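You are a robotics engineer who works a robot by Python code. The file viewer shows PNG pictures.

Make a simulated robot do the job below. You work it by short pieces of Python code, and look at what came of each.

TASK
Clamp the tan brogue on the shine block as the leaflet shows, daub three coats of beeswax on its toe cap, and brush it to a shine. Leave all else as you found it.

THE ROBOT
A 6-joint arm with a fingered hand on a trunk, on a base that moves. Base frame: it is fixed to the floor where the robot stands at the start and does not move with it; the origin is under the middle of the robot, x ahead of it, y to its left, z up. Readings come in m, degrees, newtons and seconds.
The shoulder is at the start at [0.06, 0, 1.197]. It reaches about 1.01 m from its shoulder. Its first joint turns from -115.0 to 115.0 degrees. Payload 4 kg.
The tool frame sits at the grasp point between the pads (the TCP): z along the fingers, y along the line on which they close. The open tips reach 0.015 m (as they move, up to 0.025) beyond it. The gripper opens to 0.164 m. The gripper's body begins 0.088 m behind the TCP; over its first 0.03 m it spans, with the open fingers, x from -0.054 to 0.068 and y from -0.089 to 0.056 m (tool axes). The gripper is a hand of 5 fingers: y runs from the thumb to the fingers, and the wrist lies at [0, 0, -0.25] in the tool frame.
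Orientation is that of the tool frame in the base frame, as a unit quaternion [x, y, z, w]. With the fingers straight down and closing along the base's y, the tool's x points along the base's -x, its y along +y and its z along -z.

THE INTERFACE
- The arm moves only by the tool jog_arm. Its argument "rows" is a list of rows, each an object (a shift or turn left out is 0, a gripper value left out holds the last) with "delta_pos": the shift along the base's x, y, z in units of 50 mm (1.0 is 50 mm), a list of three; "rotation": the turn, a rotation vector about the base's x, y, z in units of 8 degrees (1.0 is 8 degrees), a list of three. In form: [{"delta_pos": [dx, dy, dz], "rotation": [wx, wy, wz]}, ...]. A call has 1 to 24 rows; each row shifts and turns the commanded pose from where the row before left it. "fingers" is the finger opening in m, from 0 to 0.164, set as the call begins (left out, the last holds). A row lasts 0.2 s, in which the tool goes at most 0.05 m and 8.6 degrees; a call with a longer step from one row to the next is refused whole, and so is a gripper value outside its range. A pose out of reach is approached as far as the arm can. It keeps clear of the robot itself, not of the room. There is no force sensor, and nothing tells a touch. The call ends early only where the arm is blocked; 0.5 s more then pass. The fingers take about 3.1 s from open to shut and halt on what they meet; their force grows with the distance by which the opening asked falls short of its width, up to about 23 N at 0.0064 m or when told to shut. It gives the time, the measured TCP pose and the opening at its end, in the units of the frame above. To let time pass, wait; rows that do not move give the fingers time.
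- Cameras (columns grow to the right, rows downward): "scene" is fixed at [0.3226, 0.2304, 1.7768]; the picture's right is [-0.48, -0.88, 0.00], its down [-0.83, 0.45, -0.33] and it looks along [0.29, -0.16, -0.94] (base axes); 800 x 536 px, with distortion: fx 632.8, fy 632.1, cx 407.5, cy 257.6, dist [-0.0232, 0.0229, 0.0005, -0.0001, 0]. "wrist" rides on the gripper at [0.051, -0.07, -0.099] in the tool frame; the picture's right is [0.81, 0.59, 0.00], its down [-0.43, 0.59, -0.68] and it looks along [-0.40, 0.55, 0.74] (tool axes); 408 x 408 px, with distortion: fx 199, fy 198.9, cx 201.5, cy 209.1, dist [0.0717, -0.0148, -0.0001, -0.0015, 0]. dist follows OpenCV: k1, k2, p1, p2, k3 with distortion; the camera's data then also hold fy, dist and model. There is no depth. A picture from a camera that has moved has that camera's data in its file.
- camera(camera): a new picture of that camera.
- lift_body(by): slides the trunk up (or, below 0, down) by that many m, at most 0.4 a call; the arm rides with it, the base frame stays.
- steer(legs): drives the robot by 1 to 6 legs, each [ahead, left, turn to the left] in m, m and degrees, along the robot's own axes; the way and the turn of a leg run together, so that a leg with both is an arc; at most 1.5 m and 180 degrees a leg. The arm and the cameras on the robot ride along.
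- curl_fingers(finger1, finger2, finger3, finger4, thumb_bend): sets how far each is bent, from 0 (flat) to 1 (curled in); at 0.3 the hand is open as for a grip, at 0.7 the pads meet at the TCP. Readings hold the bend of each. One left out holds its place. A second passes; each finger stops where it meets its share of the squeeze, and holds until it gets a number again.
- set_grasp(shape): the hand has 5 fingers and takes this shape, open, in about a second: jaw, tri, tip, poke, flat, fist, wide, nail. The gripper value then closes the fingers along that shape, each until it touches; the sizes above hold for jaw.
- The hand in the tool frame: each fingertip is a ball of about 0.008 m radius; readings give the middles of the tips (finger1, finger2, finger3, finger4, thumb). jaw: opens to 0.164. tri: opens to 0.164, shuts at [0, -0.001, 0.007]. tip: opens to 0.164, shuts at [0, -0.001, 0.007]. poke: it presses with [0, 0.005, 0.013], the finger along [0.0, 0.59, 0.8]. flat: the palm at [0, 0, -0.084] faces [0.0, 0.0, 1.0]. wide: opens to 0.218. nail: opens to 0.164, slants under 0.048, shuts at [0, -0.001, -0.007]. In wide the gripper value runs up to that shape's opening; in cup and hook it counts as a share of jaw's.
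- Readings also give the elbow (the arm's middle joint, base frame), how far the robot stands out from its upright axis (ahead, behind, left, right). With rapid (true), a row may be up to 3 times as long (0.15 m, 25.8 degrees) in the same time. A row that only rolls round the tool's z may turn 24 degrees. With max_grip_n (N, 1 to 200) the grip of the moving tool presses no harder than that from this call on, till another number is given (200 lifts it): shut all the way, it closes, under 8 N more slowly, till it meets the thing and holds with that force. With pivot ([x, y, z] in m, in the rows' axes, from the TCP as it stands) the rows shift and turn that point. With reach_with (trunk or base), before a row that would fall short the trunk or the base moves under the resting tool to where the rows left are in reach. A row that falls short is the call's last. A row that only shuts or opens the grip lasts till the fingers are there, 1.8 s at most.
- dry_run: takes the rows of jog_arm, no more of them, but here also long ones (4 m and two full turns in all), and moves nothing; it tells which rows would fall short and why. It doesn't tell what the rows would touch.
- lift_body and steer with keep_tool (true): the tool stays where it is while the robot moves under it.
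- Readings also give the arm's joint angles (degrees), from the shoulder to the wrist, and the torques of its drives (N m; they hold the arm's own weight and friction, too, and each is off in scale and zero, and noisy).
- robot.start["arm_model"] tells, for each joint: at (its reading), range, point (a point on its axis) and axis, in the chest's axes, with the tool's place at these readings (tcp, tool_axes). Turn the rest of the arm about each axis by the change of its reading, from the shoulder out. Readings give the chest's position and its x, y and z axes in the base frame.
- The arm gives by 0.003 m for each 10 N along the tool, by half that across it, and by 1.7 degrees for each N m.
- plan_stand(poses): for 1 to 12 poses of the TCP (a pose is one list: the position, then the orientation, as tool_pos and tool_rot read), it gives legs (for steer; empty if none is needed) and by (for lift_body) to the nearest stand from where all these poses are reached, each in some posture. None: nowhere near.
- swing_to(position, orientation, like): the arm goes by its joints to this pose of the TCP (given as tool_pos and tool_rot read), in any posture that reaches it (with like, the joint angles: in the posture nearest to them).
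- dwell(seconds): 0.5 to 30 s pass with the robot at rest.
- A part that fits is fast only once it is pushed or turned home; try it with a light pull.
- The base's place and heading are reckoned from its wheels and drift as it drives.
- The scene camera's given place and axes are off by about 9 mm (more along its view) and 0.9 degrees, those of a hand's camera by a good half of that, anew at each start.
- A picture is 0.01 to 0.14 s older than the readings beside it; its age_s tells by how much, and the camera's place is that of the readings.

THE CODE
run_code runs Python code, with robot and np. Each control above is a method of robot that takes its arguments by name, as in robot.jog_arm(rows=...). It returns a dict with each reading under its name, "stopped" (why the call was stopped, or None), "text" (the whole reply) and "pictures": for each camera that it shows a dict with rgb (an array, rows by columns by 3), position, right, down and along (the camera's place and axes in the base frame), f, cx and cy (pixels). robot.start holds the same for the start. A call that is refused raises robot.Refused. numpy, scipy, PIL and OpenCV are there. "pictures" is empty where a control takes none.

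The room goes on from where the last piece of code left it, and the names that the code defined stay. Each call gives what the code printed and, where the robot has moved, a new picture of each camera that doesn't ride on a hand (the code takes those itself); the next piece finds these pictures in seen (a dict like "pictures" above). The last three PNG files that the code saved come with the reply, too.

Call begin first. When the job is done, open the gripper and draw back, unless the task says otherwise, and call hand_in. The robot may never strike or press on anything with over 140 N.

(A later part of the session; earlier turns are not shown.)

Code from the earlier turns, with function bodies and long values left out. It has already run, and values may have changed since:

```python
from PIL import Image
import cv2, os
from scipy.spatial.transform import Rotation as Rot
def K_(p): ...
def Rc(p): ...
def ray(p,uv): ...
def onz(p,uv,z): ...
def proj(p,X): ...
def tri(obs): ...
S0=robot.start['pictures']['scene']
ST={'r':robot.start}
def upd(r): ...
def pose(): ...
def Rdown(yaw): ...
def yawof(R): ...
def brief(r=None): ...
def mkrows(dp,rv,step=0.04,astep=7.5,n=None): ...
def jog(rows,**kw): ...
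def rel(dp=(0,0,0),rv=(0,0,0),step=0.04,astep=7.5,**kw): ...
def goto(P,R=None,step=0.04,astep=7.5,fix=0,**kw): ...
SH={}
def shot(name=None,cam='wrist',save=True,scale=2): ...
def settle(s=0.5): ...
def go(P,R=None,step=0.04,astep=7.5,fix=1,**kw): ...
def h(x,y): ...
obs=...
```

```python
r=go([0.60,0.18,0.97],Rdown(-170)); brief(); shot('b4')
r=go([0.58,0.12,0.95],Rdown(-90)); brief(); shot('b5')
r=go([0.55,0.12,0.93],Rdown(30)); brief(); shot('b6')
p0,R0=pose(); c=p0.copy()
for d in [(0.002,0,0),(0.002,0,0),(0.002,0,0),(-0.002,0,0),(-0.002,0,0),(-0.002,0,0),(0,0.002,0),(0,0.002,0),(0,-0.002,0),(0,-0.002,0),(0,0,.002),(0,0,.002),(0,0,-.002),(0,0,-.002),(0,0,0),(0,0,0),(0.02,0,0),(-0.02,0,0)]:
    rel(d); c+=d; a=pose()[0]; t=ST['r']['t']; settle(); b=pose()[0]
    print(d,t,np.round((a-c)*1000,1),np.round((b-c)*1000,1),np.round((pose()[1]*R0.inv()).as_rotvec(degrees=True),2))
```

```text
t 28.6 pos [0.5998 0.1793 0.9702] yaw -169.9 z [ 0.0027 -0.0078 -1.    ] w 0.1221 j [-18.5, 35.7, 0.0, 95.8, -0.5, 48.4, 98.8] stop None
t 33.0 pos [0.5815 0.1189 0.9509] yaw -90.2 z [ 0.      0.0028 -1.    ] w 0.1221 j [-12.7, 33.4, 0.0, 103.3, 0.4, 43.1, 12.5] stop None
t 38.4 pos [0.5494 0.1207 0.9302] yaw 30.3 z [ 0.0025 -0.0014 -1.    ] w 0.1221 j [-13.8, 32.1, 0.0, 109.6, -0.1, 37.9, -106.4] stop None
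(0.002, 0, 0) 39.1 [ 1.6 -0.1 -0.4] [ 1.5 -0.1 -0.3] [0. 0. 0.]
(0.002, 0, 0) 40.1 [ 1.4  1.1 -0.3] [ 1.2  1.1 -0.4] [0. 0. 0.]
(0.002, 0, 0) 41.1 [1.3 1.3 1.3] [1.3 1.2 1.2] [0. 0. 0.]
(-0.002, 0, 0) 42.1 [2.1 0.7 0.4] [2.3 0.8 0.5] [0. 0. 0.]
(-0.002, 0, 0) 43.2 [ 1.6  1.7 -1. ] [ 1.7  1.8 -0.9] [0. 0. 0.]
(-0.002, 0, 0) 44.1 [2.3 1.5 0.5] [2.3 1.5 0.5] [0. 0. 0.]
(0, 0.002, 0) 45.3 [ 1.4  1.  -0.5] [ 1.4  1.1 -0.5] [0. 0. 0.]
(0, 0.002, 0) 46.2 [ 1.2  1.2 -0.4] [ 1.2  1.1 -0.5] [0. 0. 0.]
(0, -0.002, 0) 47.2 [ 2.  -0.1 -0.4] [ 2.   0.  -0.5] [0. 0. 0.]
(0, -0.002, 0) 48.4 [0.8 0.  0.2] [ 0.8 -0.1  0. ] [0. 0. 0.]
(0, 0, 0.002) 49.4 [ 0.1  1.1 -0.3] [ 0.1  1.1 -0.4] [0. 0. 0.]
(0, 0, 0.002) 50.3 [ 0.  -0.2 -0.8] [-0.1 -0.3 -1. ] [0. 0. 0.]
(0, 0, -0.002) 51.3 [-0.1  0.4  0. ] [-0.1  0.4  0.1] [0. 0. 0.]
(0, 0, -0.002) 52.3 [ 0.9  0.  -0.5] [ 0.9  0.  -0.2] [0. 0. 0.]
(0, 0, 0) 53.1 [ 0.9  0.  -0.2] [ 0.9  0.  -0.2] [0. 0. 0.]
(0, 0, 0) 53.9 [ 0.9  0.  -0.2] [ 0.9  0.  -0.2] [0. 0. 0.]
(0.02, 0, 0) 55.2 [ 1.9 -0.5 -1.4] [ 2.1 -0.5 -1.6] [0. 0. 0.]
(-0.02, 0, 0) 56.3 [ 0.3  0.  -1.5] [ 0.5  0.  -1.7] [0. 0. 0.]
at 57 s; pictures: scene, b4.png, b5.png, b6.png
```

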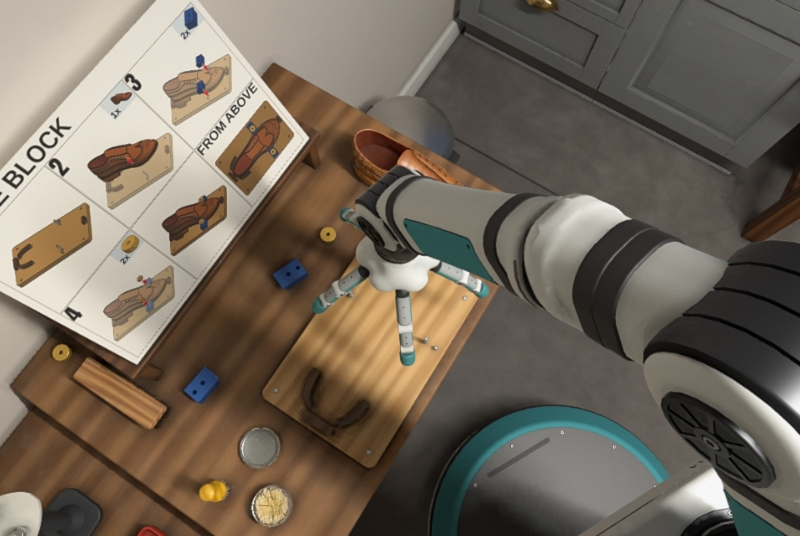

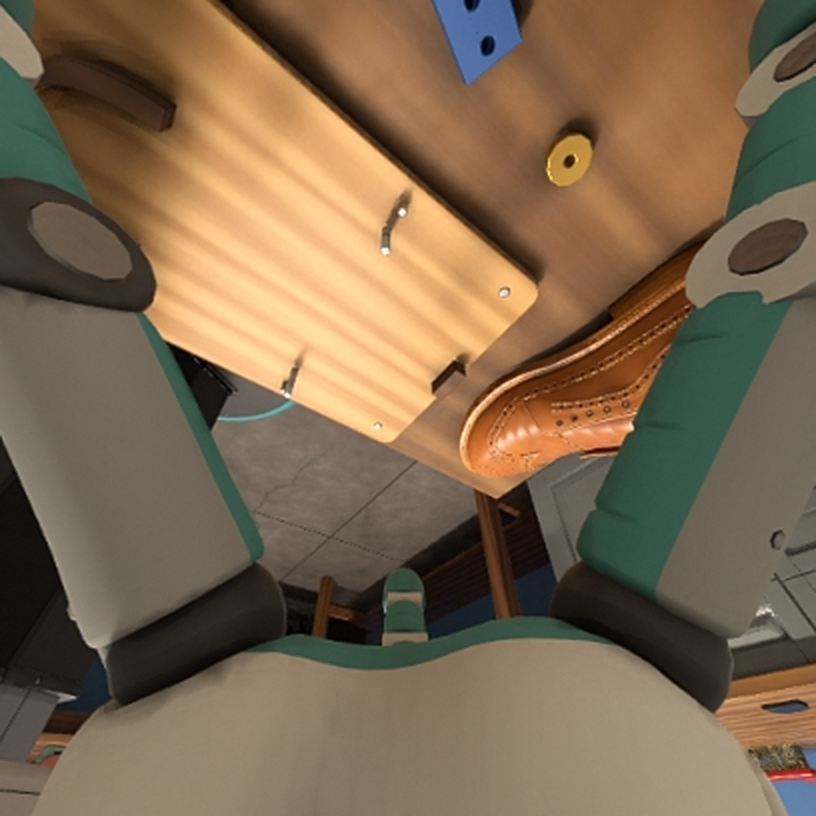

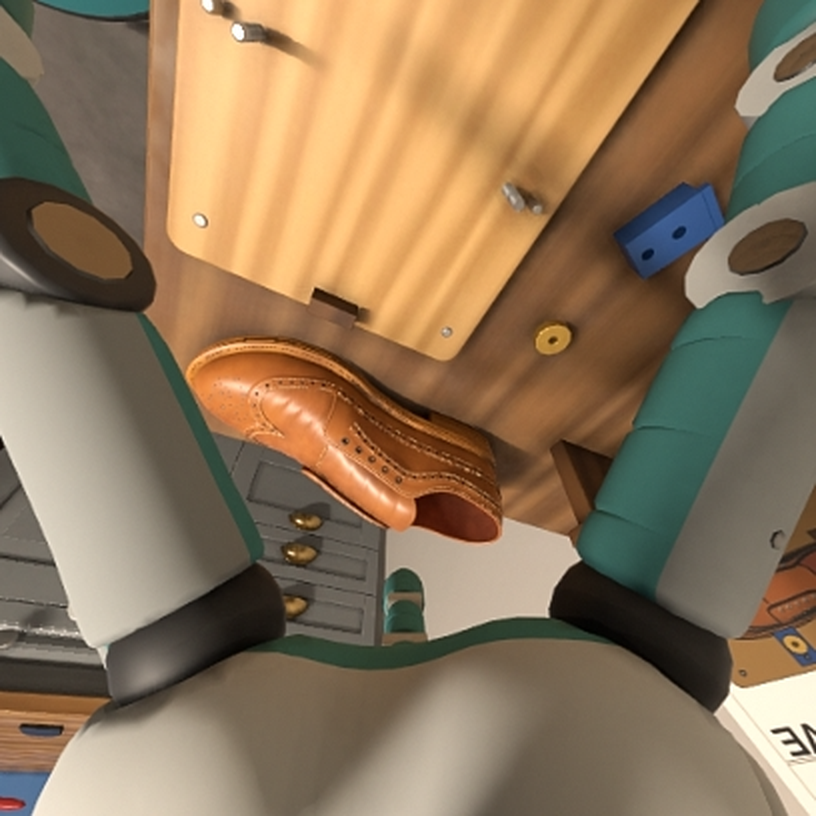

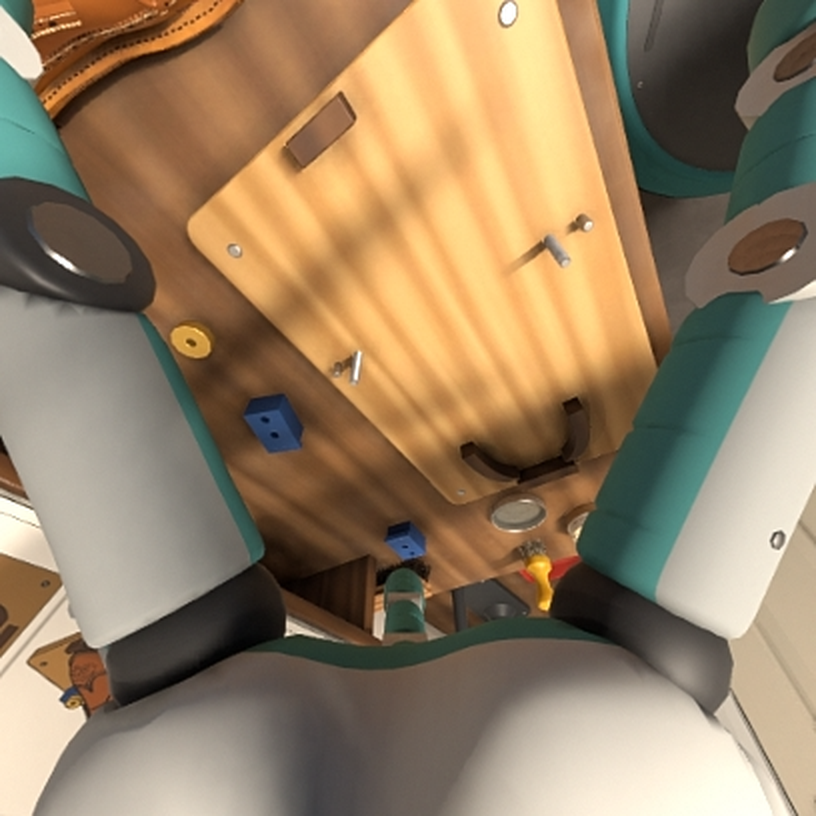

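```python
obs={
'b2':{'a2':h(388,249),'a3':h(305,159),'a4':h(251,218),'b2':h(288,435),'b3':h(517,454),'b4':h(378,425),'b5':h(200,220),'b6':h(508,14),'S0':(464.3,298)},
'b1':{'a2':h(326,387),'a3':h(251,366),'a4':h(404,393),'b2':h(521,422),'b3':h(610,251),'b4':h(504,291),'b5':h(447,331),'b6':h(235,250),'S0':(376,244.3)},
'b3':{'a2':h(627,365),'a3':h(635,335),'a5':h(479,77),'b1':h(637,96),'S0':(368.7,451.7)},
'b4':{'a2':h(526,458),'a3':h(510,457),'a5':h(466,359),'b1':h(554,411),'b6':h(461,491),'S0':(276,390.3)},
'nut1':{'a2':h(326,436),'a3':h(262,428),'a4':h(471,430),'b3':h(637,42),'b4':h(569,161),'b5':h(552,340),'b6':h(191,342),'S0':(327.7,234)},
'c1a':{'a3':h(329,459),'a4':h(552,407),'a5':h(278,445),'b1':h(328,497),'b4':h(488,45),'b5':h(647,254),'b6':h(265,419),'S0':(297.5,267.5)},
'c1b':{'a3':h(342,468),'a4':h(573,404),'a5':h(297,449),'b1':h(349,501),'b5':h(680,232),'b6':h(275,435),'S0':(288.3,274)},
}
def refine(img,uv,kind,rad):
    s=4; im=cv2.resize(img,None,fx=s,fy=s,interpolation=cv2.INTER_CUBIC).astype(float)
    yy,xx=np.mgrid[0:im.shape[0],0:im.shape[1]]; xx=(xx+.5)/s-.5; yy=(yy+.5)/s-.5
    if kind=='grey': f=(im[...,2]+1)/(im[...,0]+1)
    elif kind=='darkY': f=-im[...,0]
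    elif kind=='darkB': f=-im[...,2]
    c=np.array(uv,float)
    for it in range(4):
        d=np.hypot(xx-c[0],yy-c[1]); m=d<rad; ring=(d>rad*0.85)&(d<rad*1.1)
        bg=np.median(f[ring]); pk=np.percentile(f[m],97)
        w=np.clip((f-bg)/(pk-bg)-0.3,0,0.35)*m
        c=np.array([(w*xx).sum(),(w*yy).sum()])/w.sum()
    return c
def montage(items,name,half=12,s=8,cols=9):
    tiles=[]
    for lab,img,uv,marks in items:
        x0,y0=int(round(uv[0]))-half,int(round(uv[1]))-half
        t=Image.fromarray(img).crop((x0,y0,x0+2*half+1,y0+2*half+1)).resize(((2*half+1)*s,)*2,Image.BICUBIC); t=np.array(t)
        for m,col in zip(marks,[(255,0,0),(0,255,0),(0,255,255),(255,0,255)]*20):
            q=(int(round((m[0]-x0+.5)*s-.5)),int(round((m[1]-y0+.5)*s-.5))); cv2.drawMarker(t,q,col,cv2.MARKER_CROSS,9,1)
        cv2.putText(t,lab,(2,12),0,0.45,(255,255,255),1); tiles.append(t)
    while len(tiles)%cols: tiles.append(np.zeros_like(tiles[0]))
    Image.fromarray(np.vstack([np.hstack(tiles[i:i+cols]) for i in range(0,len(tiles),cols)])).save(name+'.png')
OB={};items=[]
for k,v in obs.items():
    X,_=tri([(SH[n],uv) for n,uv in v.items() if n!='S0']); OB[k]={}
    for n,uv in v.items():
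        p=SH[n]; dist=(X-p['position'])@p['along']; pxmm=p['f']/dist/1000
        kind='grey' if k[0]=='b' else ('darkY' if k[0]=='n' else 'darkB')
        c=refine(p['rgb'],uv,kind,max(3,pxmm*(7.5 if kind=='grey' else 5.5))); OB[k][n]=c
        items.append((k+' '+n,p['rgb'],uv,[c]))
montage(items,'m',half=9,s=7,cols=10)
```

```text
at 57 s; pictures: m.png
```

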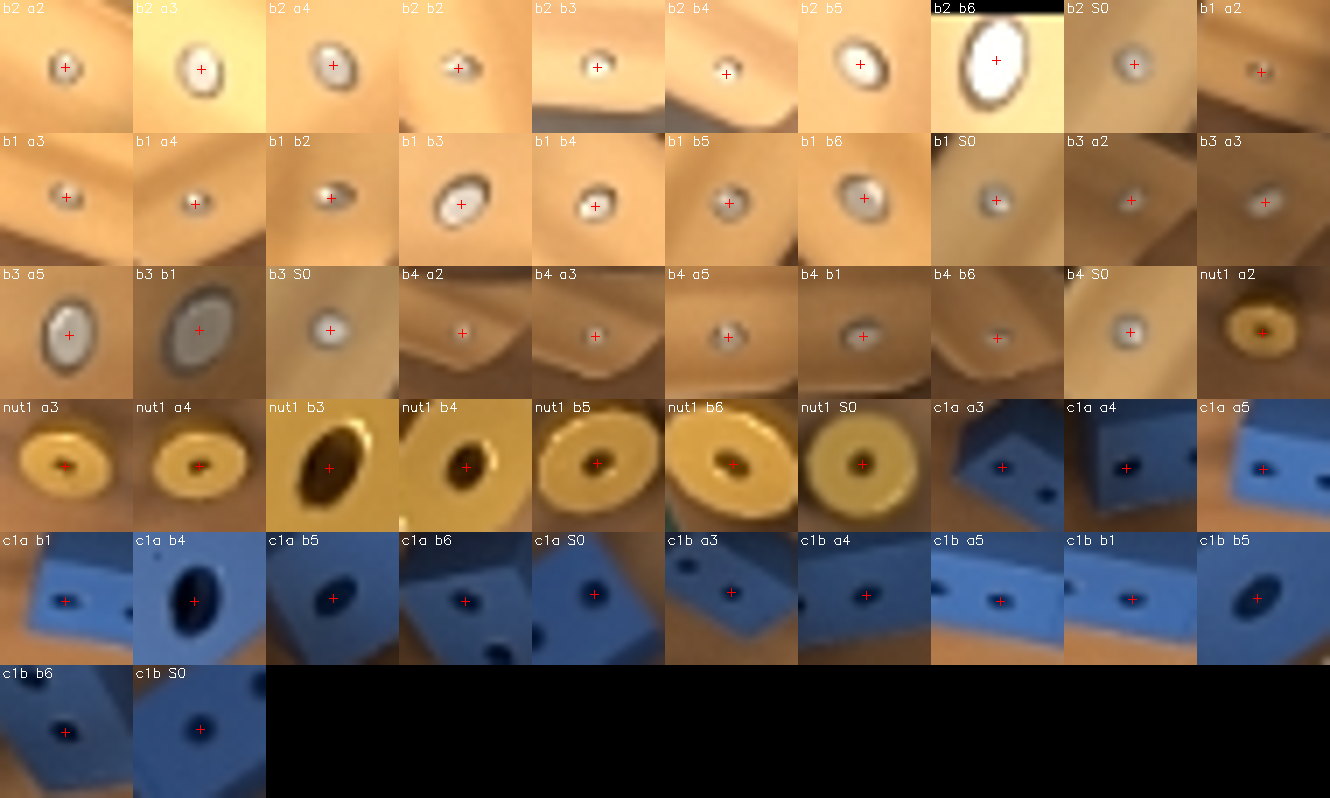

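```python
from scipy.optimize import least_squares
CAL={'w':np.zeros(6),'s':np.zeros(6)}
def apply6(p,d,extra=None):
    q=dict(p); R=Rc(p); o=np.array(p['position'])+R@d[:3]; R=R@Rot.from_rotvec(d[3:]).as_matrix()
    if extra is not None:
        Q=Rot.from_rotvec(extra[3:]).as_matrix(); tp=p['tool_pos']
        o=tp+Q@(o-tp)+extra[:3]; R=Q@R
    q['position']=o;q['right']=R[:,0];q['down']=R[:,1];q['along']=R[:,2]; return q
def isw(p): return p['rgb'].shape[1]==408
EX={}
def C(p):
    if isinstance(p,str): return apply6(SH[p],CAL['w' if isw(SH[p]) else 's'],EX.get(p))
    return apply6(p,CAL['w' if isw(p) else 's'])
def BA(OB,sp=0.0007,sr=0.2,spx=0.25,verbose=True):
    keys=list(OB); shots=sorted({n for v in OB.values() for n in v if isw(SH[n])})
    X0=np.array([tri([(C(n),uv) for n,uv in OB[k].items()])[0] for k in keys])
    allsh=sorted({n for v in OB.values() for n in v})
    idx={n:[i for i,k in enumerate(keys) if n in OB[k]] for n in allsh}
    uvs={n:np.array([OB[keys[i]][n] for i in idx[n]]) for n in allsh}
    def f(x,split=False):
        w,s=x[:6],x[6:12]; e=x[12:12+6*len(shots)].reshape(-1,6); X=x[12+6*len(shots):].reshape(-1,3)
        res=[]
        for n in allsh:
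            q=apply6(SH[n],w,e[shots.index(n)]) if n in shots else apply6(SH[n],s)
            res.append(((proj(q,X[idx[n]])-uvs[n])/spx).ravel())
        if split: return res
        res+= [w[:3]/0.004,w[3:]/np.radians(.5),s[:3]/0.009,s[3:]/np.radians(.9),(e[:,:3]/sp).ravel(),(e[:,3:]/np.radians(sr)).ravel()]
        return np.concatenate(res)
    x0=np.r_[CAL['w'],CAL['s'],np.zeros(6*len(shots)),X0.ravel()]
    o=least_squares(f,x0,x_scale=0.001,loss='soft_l1',f_scale=2)
    x=o.x; cov=np.linalg.inv(o.jac.T@o.jac); sd=np.sqrt(np.diag(cov))
    CAL['w']=x[:6];CAL['s']=x[6:12]; e=x[12:12+6*len(shots)].reshape(-1,6); X=x[12+6*len(shots):].reshape(-1,3)
    for n,ee in zip(shots,e): EX[n]=ee
    if verbose:
        print('w',x[:3]*1000,np.degrees(x[3:6]),'sd',sd[:3]*1000,np.degrees(sd[3:6])); print('s',x[6:9]*1000,np.degrees(x[9:12]))
        for n,r in zip(allsh,f(x,True)): print(n,'rms %.2f'%(np.sqrt(np.mean(r**2))*spx), (np.round(EX[n][:3]*1000,1),np.round(np.degrees(EX[n][3:]),2)) if n in shots else '')
        for i,k in enumerate(keys): print(k,X[i],np.round(sd[12+6*len(shots)+3*i:][:3]*1000,2))
    return dict(zip(keys,X))
PT=BA(OB)
for n in ['a2','a3','b1','b3']:
    p=SH[n];R=Rot.from_quat(p['tool_rot']); print(R.inv().apply(p['position']-p['tool_pos']),(R.inv().as_matrix()@Rc(p)).T.ravel(),p['base'])
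```

```text
w [-2.152  -4.768  -4.5699] [-0.3218  0.5039 -0.2378] sd [0.9058 3.1069 3.264 ] [0.141  0.19   0.2002]
s [-5.0225 -0.0142  2.1066] [-1.5226  0.4319  0.6376]
S0 rms 0.08 
a2 rms 0.14 (array([-0.3,  0.2, -0.3]), array([0.12, 0.21, 0.01]))
a3 rms 0.04 (array([0.4, 0.1, 0. ]), array([ 0.03, -0.02, -0.02]))
a4 rms 0.07 (array([0.1, 0.1, 0.2]), array([-0.01, -0.08,  0.07]))
a5 rms 0.05 (array([-0.1,  0.3,  0.5]), array([ 0.1 , -0.09,  0.13]))
b1 rms 0.12 (array([-0.3, -0.3, -0.2]), array([-0.26, -0.05,  0.03]))
b2 rms 0.03 (array([-0. ,  0. ,  0.2]), array([-0.02,  0.  ,  0.  ]))
b3 rms 0.04 (array([-0.2,  0.1,  0.2]), array([-0.  ,  0.01, -0.07]))
b4 rms 0.10 (array([ 0.3, -0.1, -0.8]), array([ 0.12, -0.13,  0.03]))
b5 rms 0.06 (array([-0.2, -0.3,  0.6]), array([-0.11, -0.  , -0.06]))
b6 rms 0.07 (array([ 0.2, -0.3, -0.5]), array([-0.03,  0.02, -0.03]))
b2 [0.4989 0.0276 0.7894] [0.6  0.58 4.66]
b1 [0.6486 0.1088 0.7892] [0.55 0.56 4.66]
b3 [0.3657 0.2743 0.79  ] [0.84 0.95 4.85]
b4 [0.5152 0.3556 0.7893] [0.9  0.91 4.8 ]
nut1 [0.7056 0.1696 0.7841] [0.71 0.73 4.7 ]
c1a [0.6748 0.2394 0.7921] [0.71 0.71 4.7 ]
c1b [0.6725 0.2574 0.7921] [0.81 0.77 4.73]
[ 0.05   -0.0705 -0.1023] [ 0.8072  0.5903  0.0013 -0.4352  0.5966 -0.6743 -0.3988  0.5438  0.7384] [0.0013, -0.0027, 0.1]
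[ 0.0516 -0.0712 -0.0988] [ 0.8104  0.5859 -0.0004 -0.4306  0.5952 -0.6785 -0.3973  0.55    0.7346] [0.0013, -0.0027, 0.1]
[ 0.051  -0.0702 -0.0986] [ 0.8094  0.5873  0.0001 -0.4321  0.5956 -0.6772 -0.3978  0.5481  0.7358] [0.0013, -0.0027, 0.1]
[ 0.0497 -0.0696 -0.098 ] [ 0.81    0.5864  0.0013 -0.431   0.5969 -0.6767 -0.3976  0.5476  0.7363] [0.0013, -0.0027, 0.1]
at 57 s; pictures: none, as the robot has not moved
```

```python
r=robot.camera(camera='wrist'); print(r.keys())
CAMP=np.array([0.051,-0.070,-0.099]); CR=np.array([0.8094,0.5873,0]); CD=np.array([-0.4321,0.5956,-0.6772]); CA=np.array([-0.3978,0.5481,0.7358])
def Rt(yaw,tilt): return Rdown(yaw)*Rot.from_rotvec(CR/np.linalg.norm(CR)*tilt,degrees=True)
print(Rt(0,30).apply(CA),Rt(0,30).apply([0,0,1]))
def lookpose(T,dist,yaw,tilt,v=180):
    R=Rt(yaw,tilt); d=CA+CD*(v-209)/199; d/=np.linalg.norm(d)
    cam=np.array(T)-R.apply(d)*dist
    return cam-R.apply(CAMP),R
def dry(P,R):
    p,R0=pose(); rows=mkrows(np.array(P)-p,(R*R0.inv()).as_rotvec(degrees=True),0.05,8,n=12)
    return robot.dry_run(rows=rows)['text']
for a in [(-30,35),(-30,-15),(-120,35),(30,35)]:
    P,R=lookpose([0.56,0.13,0.79],0.24,*a); print(a,P,R.apply([0,0,1]),dry(P,R))
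```

```text
dict_keys(['stopped', 'text', 'taken', 'pictures'])
[ 0.1285  0.1769 -0.9758] [-0.2936 -0.4047 -0.866 ]
(-30, 35) [0.5755 0.1368 0.8992] [-0.5238 -0.2336 -0.8192] would fall short: row 12 (row 12: joint 5 at its end (1 is at the shoulder); short by 0.003 m and 5.0 degrees; the last pose is in reach with the trunk moved by 0.15 m; with reach_with the robot looks for a place from which the rows are in reach)
fingertips at the last pose, as now bent (base frame): [[0.483, 0.17, 0.962], [0.563, 0.254, 0.889], [0.669, 0.179, 0.843], [0.65, 0.051, 0.889], [0.538, 0.045, 0.968]]
(-30, -15) [0.4936 0.1002 0.8732] [ 0.2364  0.1054 -0.9659] every row is in reach
fingertips at the last pose, as now bent (base frame): [[0.382, 0.125, 0.86], [0.478, 0.216, 0.895], [0.595, 0.146, 0.916], [0.566, 0.014, 0.893], [0.434, -0.002, 0.863]]
(-120, 35) [0.5668 0.1145 0.8992] [-0.2336  0.5238 -0.8192] every row is in reach
fingertips at the last pose, as now bent (base frame): [[0.599, 0.208, 0.962], [0.683, 0.128, 0.889], [0.608, 0.022, 0.843], [0.48, 0.04, 0.889], [0.474, 0.153, 0.968]]
(30, 35) [0.5619 0.1468 0.8992] [-0.0596 -0.5705 -0.8192] every row is in reach
fingertips at the last pose, as now bent (base frame): [[0.488, 0.085, 0.962], [0.455, 0.196, 0.89], [0.573, 0.25, 0.843], [0.674, 0.17, 0.889], [0.624, 0.07, 0.968]]
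at 57 s; pictures: scene
```

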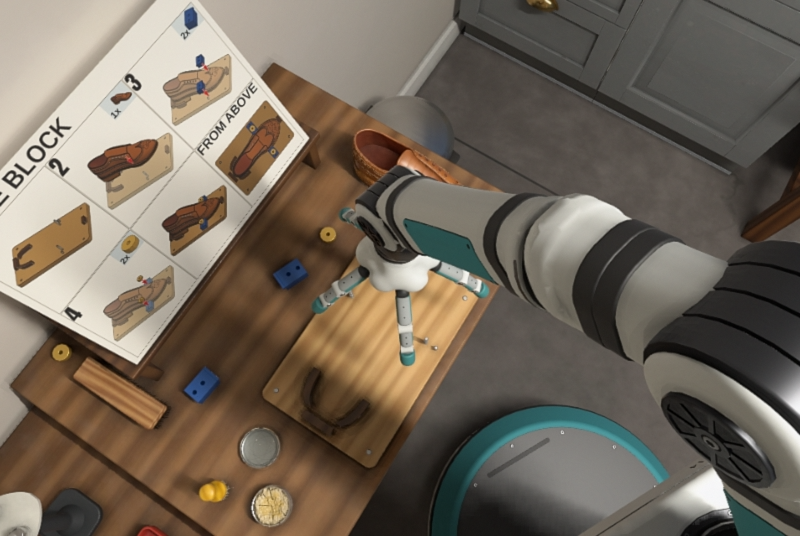

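```python
CMD={'p':pose()[0].copy(),'R':pose()[1]}
LOG=[]
def resync():
    CMD['p'],CMD['R']=pose()
def err():
    p,R=pose(); return (p-CMD['p'])*1000,(R*CMD['R'].inv()).as_rotvec(degrees=True)
def jog(rows,**kw):
    r=None
    for i in range(0,len(rows),24):
        ch=rows[i:i+24]
        r=upd(robot.jog_arm(rows=ch,**kw))
        for w in ch:
            CMD['p']=CMD['p']+np.array(w.get('delta_pos',[0,0,0]))*0.05
            CMD['R']=Rot.from_rotvec(np.array(w.get('rotation',[0,0,0]))*8,degrees=True)*CMD['R']
        if r['stopped']: print('STOPPED',r['stopped']); resync(); break
    return r
def goto(P,R=None,step=0.04,astep=7.5,**kw):
    if R is None: R=CMD['R']
    return rel(np.array(P)-CMD['p'],(R*CMD['R'].inv()).as_rotvec(degrees=True),step,astep,**kw)
def go(P,R=None,step=0.04,astep=7.5,**kw):
    r=goto(P,R,step,astep,**kw)
    if r['stopped']: return r
    r=settle(); LOG.append(np.r_[err()]); return r
def brief(r=None):
    r=r or ST['r']; p,R=np.array(r['tool_pos']),Rot.from_quat(r['tool_rot']); e=err()
    print('t',r['t'],'pos',p,'yaw %.1f'%yawof(R),'err',np.round(e[0],1),np.round(e[1],1),'w',r['width'],'j',r['joint angles'],r['stopped'] or '')
_shot=shot
def shot(name=None,cam='wrist',save=True,scale=2):
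    p=_shot(name,cam,save,scale); p['cmd']=(CMD['p'].copy(),CMD['R']); return p
P,R=lookpose([0.57,0.15,0.79],0.26,30,35); go(P,R); brief(); shot('c1')
P,R=lookpose([0.58,0.15,0.79],0.27,-30,-18); P[2]=max(P[2],0.90); go(P,R); brief(); shot('c2')
P,R=lookpose([0.58,0.15,0.79],0.27,-120,35); go(P,R); brief(); shot('c3')
```

```text
t 58.7 pos [0.5723 0.1694 0.9191] yaw 35.3 err [ 0.4  2.3 -0.1] [-0.1 -0.1 -0.3] w 0.1221 j [-30.6, 51.1, 0.0, 84.6, -29.5, 69.6, -72.3] 
t 62.3 pos [0.49   0.1091 0.9009] yaw -28.8 err [2.  0.3 0.9] [ 0.1  0.2 -0.1] w 0.1221 j [-12.0, 24.4, 0.0, 134.1, 43.7, 5.4, -90.6] 
t 66.3 pos [0.5887 0.1347 0.9321] yaw -114.6 err [1.8 0.6 2.9] [ 0.1  0.3 -0.1] w 0.1221 j [-0.1, 46.9, 0.0, 90.7, 36.1, 63.6, 7.7]
at 66 s; pictures: scene, c1.png, c2.png, c3.png
```

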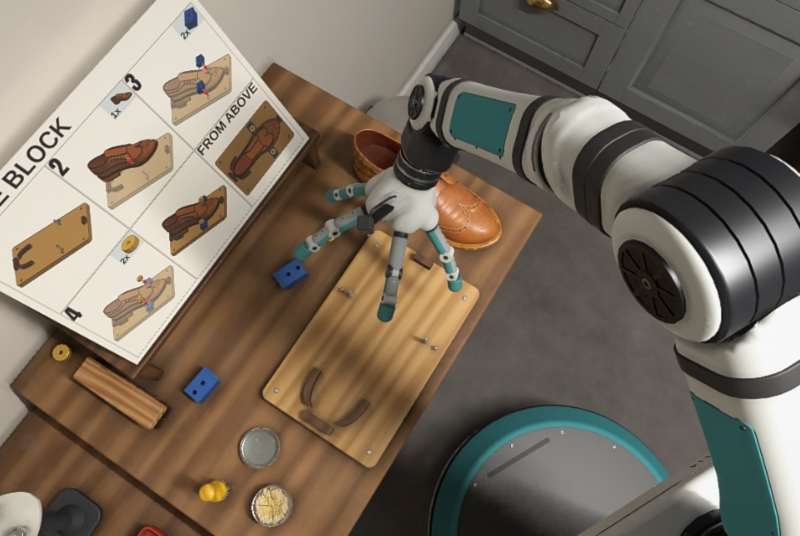

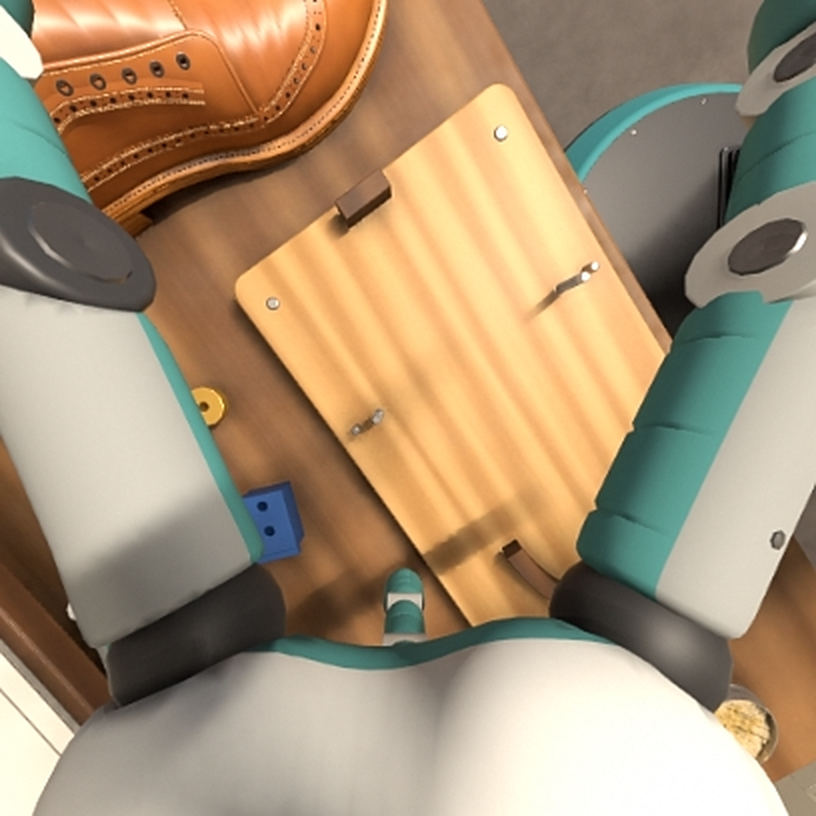

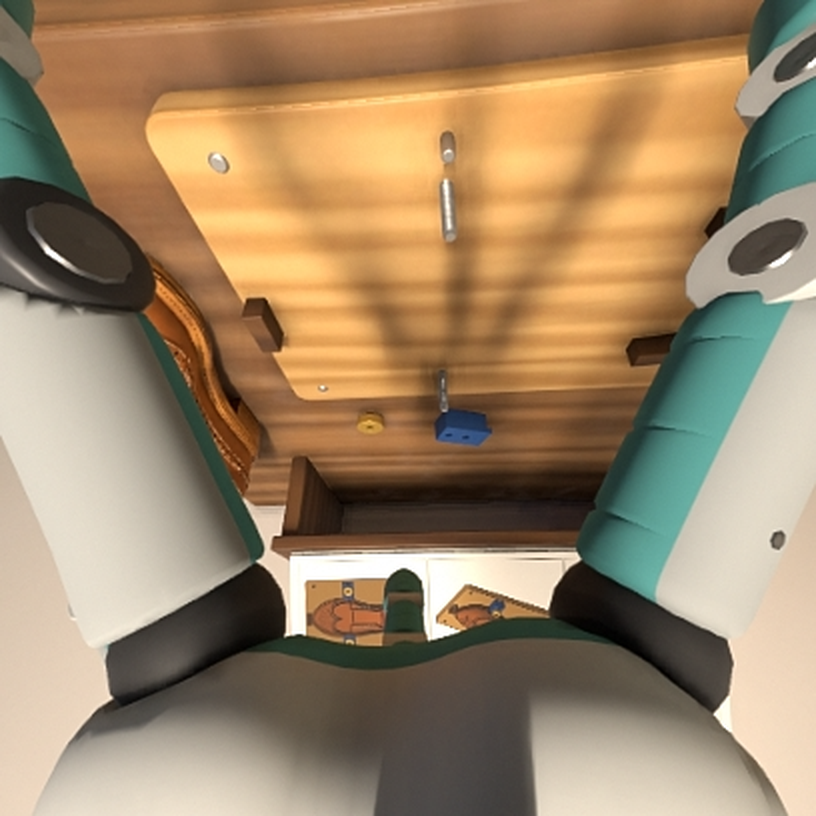

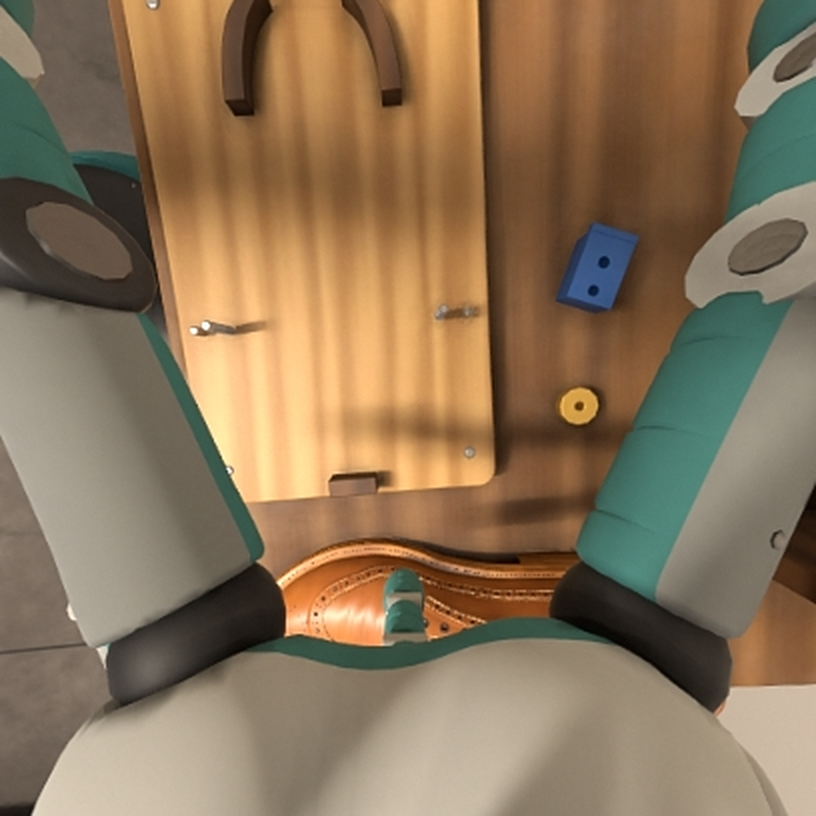

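```python
def addobs(k,n,uv,kind=None,mm=None):
    p=SH[n]; X=PT[k]; dist=(X-p['position'])@p['along']; pxmm=p['f']/dist/1000
    kind=kind or ('grey' if k[0]=='b' else ('darkY' if k[0]=='n' else 'darkB'))
    c=refine(p['rgb'],uv,kind,max(3,pxmm*(mm or (7.5 if kind=='grey' else 5.5)))); OB[k][n]=c
    return (k+' '+n,p['rgb'],uv,[c])
it=[addobs('b2','c1',h(501,133)),addobs('b1','c1',h(273,303)),addobs('nut1','c1',h(203,406)),addobs('c1a','c1',h(263,506)),addobs('c1b','c1',h(269,531)),
addobs('b2','c2',h(218,161)),addobs('b1','c2',h(322,388)),addobs('c1a','c2',h(448,435)),addobs('c1b','c2',h(465,437)),
addobs('b1','c3',h(469,452)),addobs('nut1','c3',h(579,406)),addobs('c1a','c3',h(593,290)),addobs('c1b','c3',h(603,262))]
PT=BA(OB)
st={'studB':{'b1':h(176,201),'b2':h(254,348),'b4':h(286,392),'b5':h(240,32),'b6':h(564,262),'c1':h(585,276),'c2':h(450,235),'c3':h(205,326),'a5':h(104,155)},
'pinB':{'b1':h(176,132),'b2':h(231,328),'b6':h(588,225),'c1':h(594,266),'c2':h(448,157),'c3':h(194,330),'a5':h(104,101)},
'studA':{'b1':h(281,441),'b2':h(530,331),'b3':h(439,291),'b4':h(385,250),'b5':h(520,204),'b6':h(355,380),'c1':h(378,414),'c3':h(439,314)},
'pinA':{'b2':h(554,305),'b3':h(442,238),'b4':h(402,211),'b5':h(538,208),'b6':h(337,373),'c1':h(357,429),'c3':h(468,312)}}
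items=[]
for k,v in st.items():
    X,e=tri([(C(n),uv) for n,uv in v.items()]); PT[k]=X; print(k,X,np.round(e,1).tolist())
    for n,uv in v.items(): items.append((k+n,SH[n]['rgb'],uv,[proj(C(n),X)[0],proj(C(n),[X[0],X[1],PT['b1'][2]-0.001])[0]]))
montage(items,'m',half=16,s=5,cols=8)
```

```text
w [ -2.89     0.1108 -10.1868] [-0.3933  0.6233 -0.3428] sd [0.7603 0.9582 1.2044] [0.1272 0.1622 0.19  ]
s [-4.1605 -0.4992 -3.4902] [-1.3977  0.3671  0.5085]
S0 rms 0.09 
a2 rms 0.14 (array([-0.2,  0.3, -0.4]), array([ 0.11,  0.2 , -0.02]))
a3 rms 0.06 (array([ 0.5,  0.2, -0. ]), array([ 0.03, -0.02, -0.03]))
a4 rms 0.09 (array([0.3, 0.2, 0.2]), array([ 0.03, -0.12,  0.09]))
a5 rms 0.06 (array([-0.2,  0.2,  0.6]), array([ 0.08, -0.08,  0.11]))
b1 rms 0.12 (array([-0.3, -0.3, -0.1]), array([-0.23, -0.05,  0.  ]))
b2 rms 0.04 (array([ 0.2, -0. ,  0.2]), array([-0.05, -0.02,  0.06]))
b3 rms 0.07 (array([-0.1, -0.1,  0.4]), array([-0.05, -0.03, -0.12]))
b4 rms 0.09 (array([ 0.5, -0.2, -0.8]), array([ 0.09, -0.19,  0.03]))
b5 rms 0.10 (array([ 0. , -0.2,  0.7]), array([-0.06, -0.05, -0.06]))
b6 rms 0.11 (array([-0.1, -0.2, -0.3]), array([-0.03,  0.01, -0.05]))
c1 rms 0.87 (array([ 0.6,  0.2, -0.2]), array([0.16, 0.02, 0.01]))
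c2 rms 0.16 (array([-0.6, -0.3, -0.3]), array([-0.21,  0.09,  0.02]))
c3 rms 0.08 (array([-0.9,  0. ,  0.2]), array([0.03, 0.12, 0.07]))
b2 [0.4993 0.0276 0.7977] [0.55 0.54 1.12]
b1 [0.6487 0.109  0.7971] [0.49 0.48 1.12]
b3 [0.3658 0.2734 0.7983] [0.79 0.9  1.57]
b4 [0.5148 0.3549 0.7978] [0.83 0.86 1.37]
nut1 [0.7055 0.17   0.7924] [0.65 0.64 1.19]
c1a [0.6744 0.2395 0.8004] [0.63 0.64 1.19]
c1b [0.6719 0.2574 0.8005] [0.69 0.69 1.24]
studB [0.4675 0.1187 0.8297] [[0.5, -0.5], [-0.2, -0.1], [0.4, 0.7], [-0.8, -0.4], [0.1, 0.1], [-0.9, 0.7], [-0.0, -0.0], [0.5, -0.5], [-0.4, -0.0]]
pinB [0.4517 0.1099 0.8083] [[-0.0, 0.5], [-0.2, -0.1], [-0.6, 0.6], [-0.3, 0.2], [0.2, -0.9], [-0.2, 0.1], [-0.6, -0.4]]
studA [0.5892 0.1842 0.8287] [[-1.1, -0.4], [-1.3, 0.1], [0.1, 0.4], [-0.0, 0.2], [-1.9, 0.4], [-0.5, -0.4], [-0.6, 1.8], [1.4, -2.0]]
pinA [0.6053 0.1937 0.807 ] [[-0.0, 0.5], [-0.4, -0.0], [-0.1, -0.2], [-1.1, -0.1], [-0.1, -0.1], [-0.8, 0.6], [-0.3, -0.4]]
at 66 s; pictures: m.png
```

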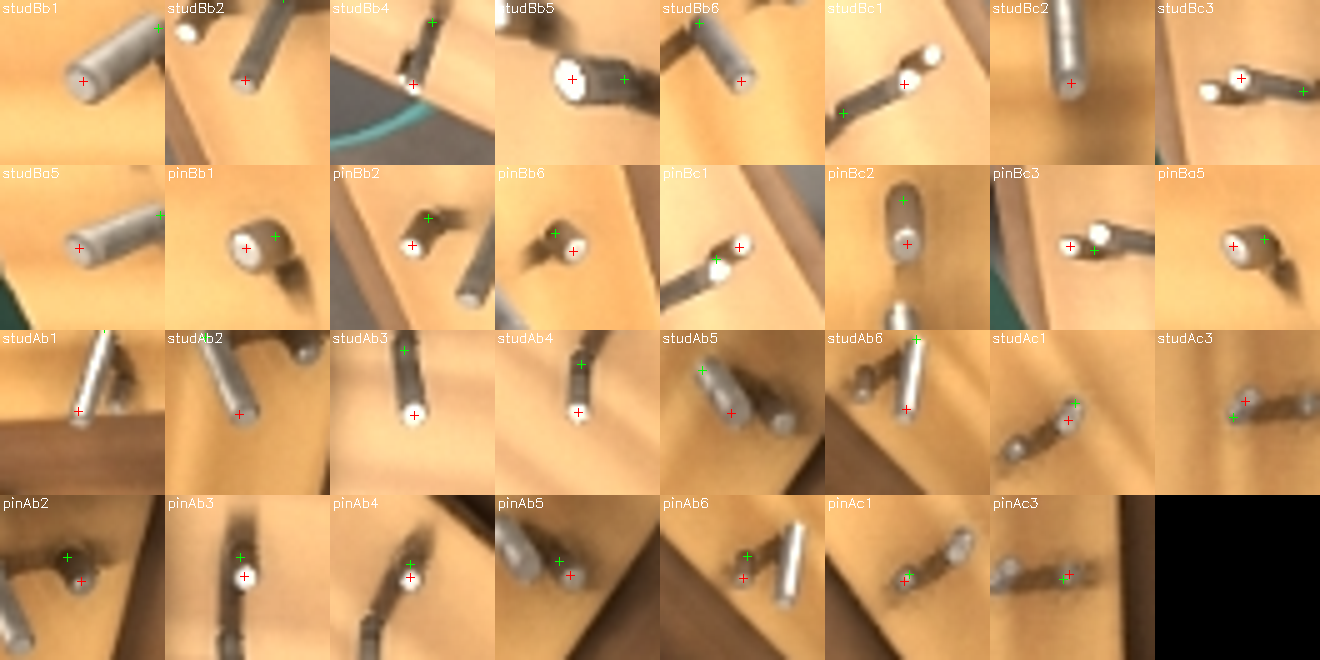

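```python
for k in OB:
    if 'c1' in OB[k]: print(k,proj(C('c1'),PT[k])[0]-OB[k]['c1'])
del OB['nut1']['c1']
PT.update(BA(OB,verbose=True))
d=(PT['b4']-PT['b2']+PT['b3']-PT['b1']); TH=np.degrees(np.arctan2(-d[0],d[1])); print('TH',TH)
U=np.array([np.cos(np.radians(TH)),np.sin(np.radians(TH)),0]); V=np.array([-U[1],U[0],0]); Z=np.array([0,0,1.])
def uvz(X): X=np.array(X); return np.stack([X@U,X@V,X@Z],-1)
def W3(u,v,z): return u*U+v*V+z*Z
for k in PT: print(k,uvz(PT[k]))
def ortho(p,z,ur,vr,ppm=3000,grid=0.02,marks=()):
    # picture: up = +u , right = -v
    us=np.arange(ur[1],ur[0],-1/ppm); vs=np.arange(vr[1],vr[0],-1/ppm)
    uu,vv=np.meshgrid(us,vs,indexing='ij'); X=uu[...,None]*U+vv[...,None]*V+z*Z
    c=(X-p['position'])@Rc(p); x=c[...,0]/c[...,2]; y=c[...,1]/c[...,2]; k1,k2,p1,p2,k3=p['dist']; r2=x*x+y*y; g=1+k1*r2+k2*r2*r2
    mx=(x*g+2*p1*x*y+p2*(r2+2*x*x))*p['f']+p['cx']; my=(y*g+p1*(r2+2*y*y)+2*p2*x*y)*p['fy']+p['cy']
    bad=(c[...,2]<=0)|(r2>3); mx[bad]=-9
    im=cv2.remap(p['rgb'],mx.astype(np.float32),my.astype(np.float32),cv2.INTER_CUBIC)
    if grid:
        ov=im.copy()
        for u in np.arange(np.ceil(ur[0]/grid)*grid,ur[1],grid):
            y=int(round((ur[1]-u)*ppm)); cv2.line(ov,(0,y),(im.shape[1],y),(0,255,255),1); cv2.putText(im,'%d'%round(u*1000),(0,y-2),0,0.4,(255,255,255),1);cv2.putText(ov,'%d'%round(u*1000),(0,y-2),0,0.4,(255,255,255),1)
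        for v in np.arange(np.ceil(vr[0]/grid)*grid,vr[1],grid):
            x=int(round((vr[1]-v)*ppm)); cv2.line(ov,(x,0),(x,im.shape[0]),(0,255,255),1); cv2.putText(im,'%d'%round(v*1000),(x+2,12),0,0.4,(255,255,255),1); cv2.putText(ov,'%d'%round(v*1000),(x+2,12),0,0.4,(255,255,255),1)
        im=cv2.addWeighted(im,0.7,ov,0.3,0)
    for m in marks: cv2.drawMarker(im,(int(round((vr[1]-m[1])*ppm)),int(round((ur[1]-m[0])*ppm))),(255,0,0),cv2.MARKER_CROSS,11,1)
    return im
def sv(im,name): Image.fromarray(im).save(name+'.png')
sv(ortho(C('S0'),0.79,(0.38,1.05),(-0.50,0.40),ppm=1600,grid=0.05),'o')
```

```text
b2 [-0.0725  0.0118]
b1 [-0.3364  0.1134]
nut1 [ 2.5783 -0.7748]
c1a [-0.2164  0.1182]
c1b [-0.0173  0.2422]
w [ -2.461    0.5228 -10.2971] [-0.3404  0.522  -0.293 ] sd [0.7535 0.9539 1.2068] [0.1264 0.161  0.1894]
s [-4.533  -1.3901 -3.7982] [-1.4475  0.3982  0.5949]
S0 rms 0.08 
a2 rms 0.14 (array([-0.2,  0.4, -0.4]), array([0.14, 0.23, 0.  ]))
a3 rms 0.06 (array([ 0.5,  0.2, -0. ]), array([ 0.05,  0.  , -0.02]))
a4 rms 0.07 (array([0.3, 0.2, 0.2]), array([ 0.04, -0.11,  0.08]))
a5 rms 0.05 (array([-0.1,  0.3,  0.5]), array([ 0.09, -0.1 ,  0.13]))
b1 rms 0.12 (array([-0.3, -0.3, -0.1]), array([-0.24, -0.07,  0.02]))
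b2 rms 0.03 (array([0.2, 0. , 0.2]), array([-0.04, -0.02,  0.05]))
b3 rms 0.04 (array([-0.1, -0.1,  0.3]), array([-0.06,  0.  , -0.08]))
b4 rms 0.10 (array([ 0.5, -0.3, -0.9]), array([ 0.08, -0.17,  0.04]))
b5 rms 0.07 (array([ 0. , -0.2,  0.7]), array([-0.06, -0.03, -0.06]))
b6 rms 0.09 (array([ 0. , -0.3, -0.4]), array([-0.01,  0.04, -0.04]))
c1 rms 0.06 (array([ 0.5,  0.3, -0. ]), array([ 0.07, -0.1 ,  0.01]))
c2 rms 0.16 (array([-0.6, -0.3, -0.3]), array([-0.2 ,  0.09,  0.02]))
c3 rms 0.08 (array([-0.9,  0.1,  0.2]), array([0.06, 0.13, 0.03]))
b2 [0.4991 0.0277 0.7978] [0.55 0.54 1.12]
b1 [0.6486 0.1089 0.7973] [0.49 0.48 1.12]
b3 [0.366  0.2738 0.7984] [0.79 0.91 1.57]
b4 [0.5151 0.355  0.7977] [0.82 0.86 1.37]
nut1 [0.7055 0.1696 0.7924] [0.65 0.63 1.19]
c1a [0.6745 0.2393 0.8006] [0.63 0.63 1.19]
c1b [0.6722 0.2572 0.8006] [0.69 0.69 1.24]
TH 28.44979623999113
b2 [ 0.4521 -0.2134  0.7978]
b1 [ 0.6222 -0.2133  0.7973]
b3 [0.4522 0.0664 0.7984]
b4 [0.622  0.0668 0.7977]
nut1 [ 0.7011 -0.1869  0.7924]
c1a [ 0.7071 -0.1109  0.8006]
c1b [ 0.7135 -0.0941  0.8006]
studB [ 0.4676 -0.1184  0.8297]
pinB [ 0.4495 -0.1185  0.8083]
studA [ 0.6058 -0.1187  0.8287]
pinA [ 0.6245 -0.118   0.807 ]
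at 66 s; pictures: o.png
```

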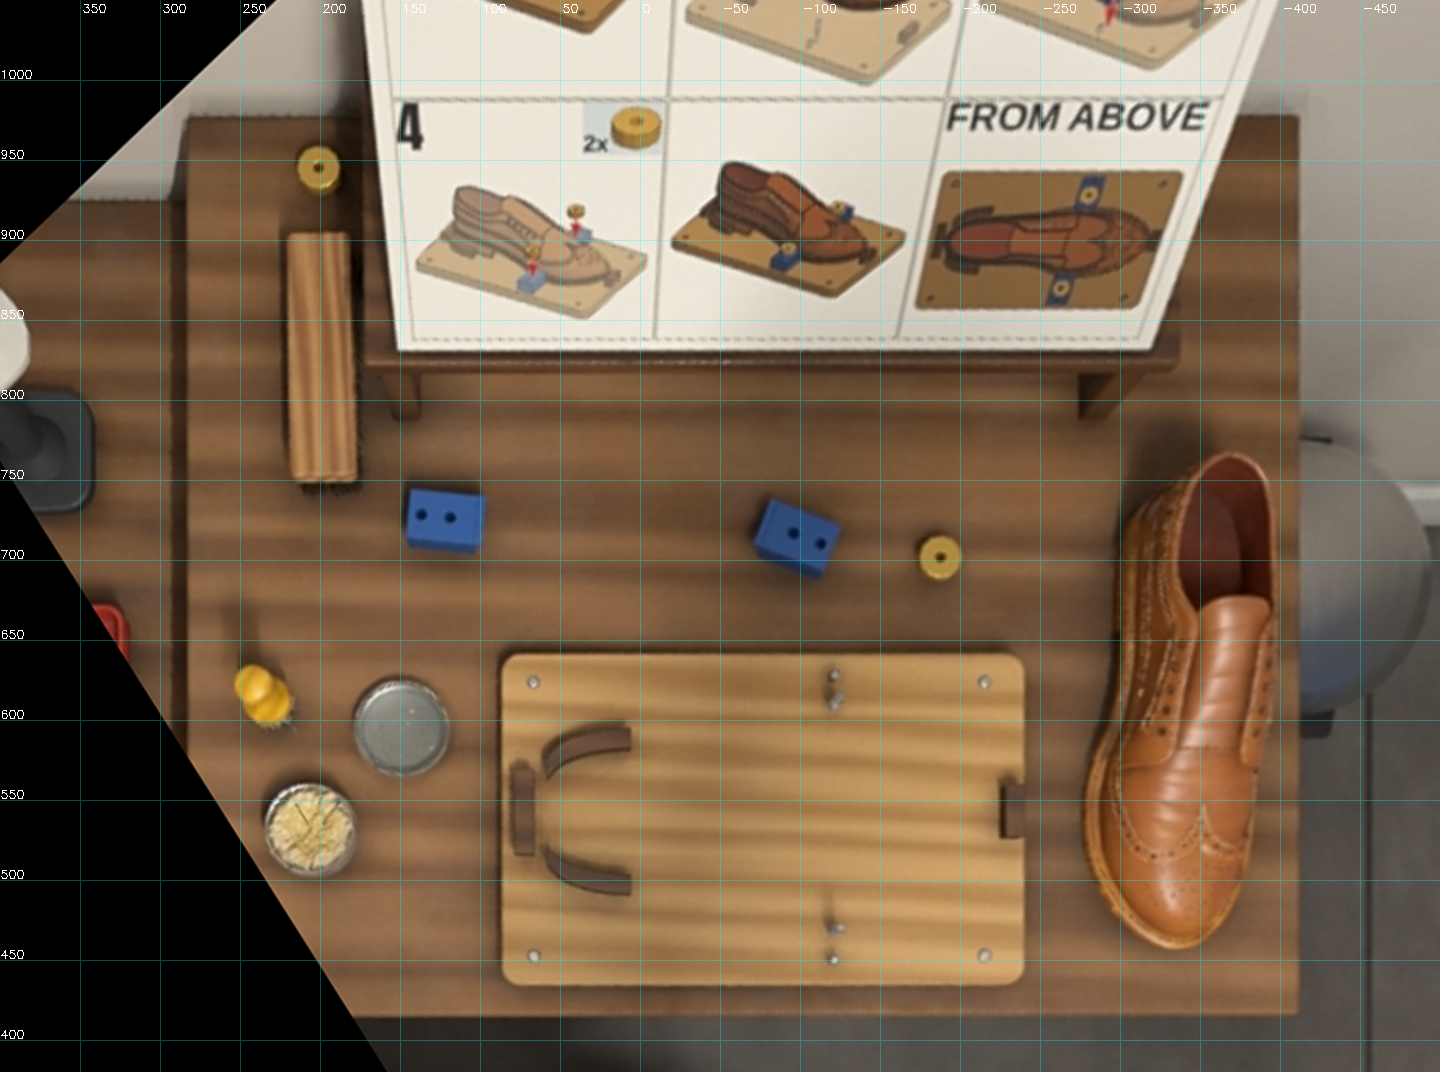

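```python
def Rb(yaw): return Rdown(yaw+TH)
def Rbt(yaw,tilt): return Rt(yaw+TH,tilt)
go(CMD['p']+[0,0,0.09]); 
go(W3(0.56,-0.25,1.02),Rb(-144)); brief(); shot('d1')
go(W3(0.52,-0.33,1.0),Rb(-54)); brief(); shot('d2')
P,R=lookpose(W3(0.60,-0.33,0.82),0.30,TH-54,25); print(uvz(P),dry(P,R))
go(P,R); brief(); shot('d3')
```

```text
t 69.8 pos [0.6123 0.0462 1.0232] yaw -115.9 err [ 0.8 -0.8  3.2] [-0.2  0.3 -0.3] w 0.1215 j [-4.8, 29.2, 0.0, 97.6, 0.0, 53.3, 30.7] 
t 73.2 pos [ 0.6143 -0.042   1.0022] yaw -25.8 err [-0.1  0.4  2.2] [-0.1  0.1 -0.2] w 0.1215 j [4.3, 31.5, 0.0, 97.4, -0.1, 51.3, -68.4] 
[ 0.588  -0.3301  0.9897] would fall short: row 11, 12 (row 11: joint 5 at its end (1 is at the shoulder); short by 0.007 m and 2.0 degrees; the last pose is in reach with the trunk moved by 0.1 m; with reach_with the robot looks for a place from which the rows are in reach)
fingertips at the last pose, as now bent (base frame): [[0.572, 0.012, 1.038], [0.654, 0.108, 0.985], [0.772, 0.045, 0.951], [0.758, -0.087, 0.984], [0.636, -0.109, 1.043]]
t 75.0 pos [ 0.6648 -0.0155  0.9942] yaw -24.1 err [-9.5 -5.3  4.5] [ 1.8 -4.5 -0.1] w 0.1215 j [-2.2, 52.0, 0.0, 65.5, -9.2, 80.7, -59.0]
at 75 s; pictures: scene, d1.png, d2.png, d3.png
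```

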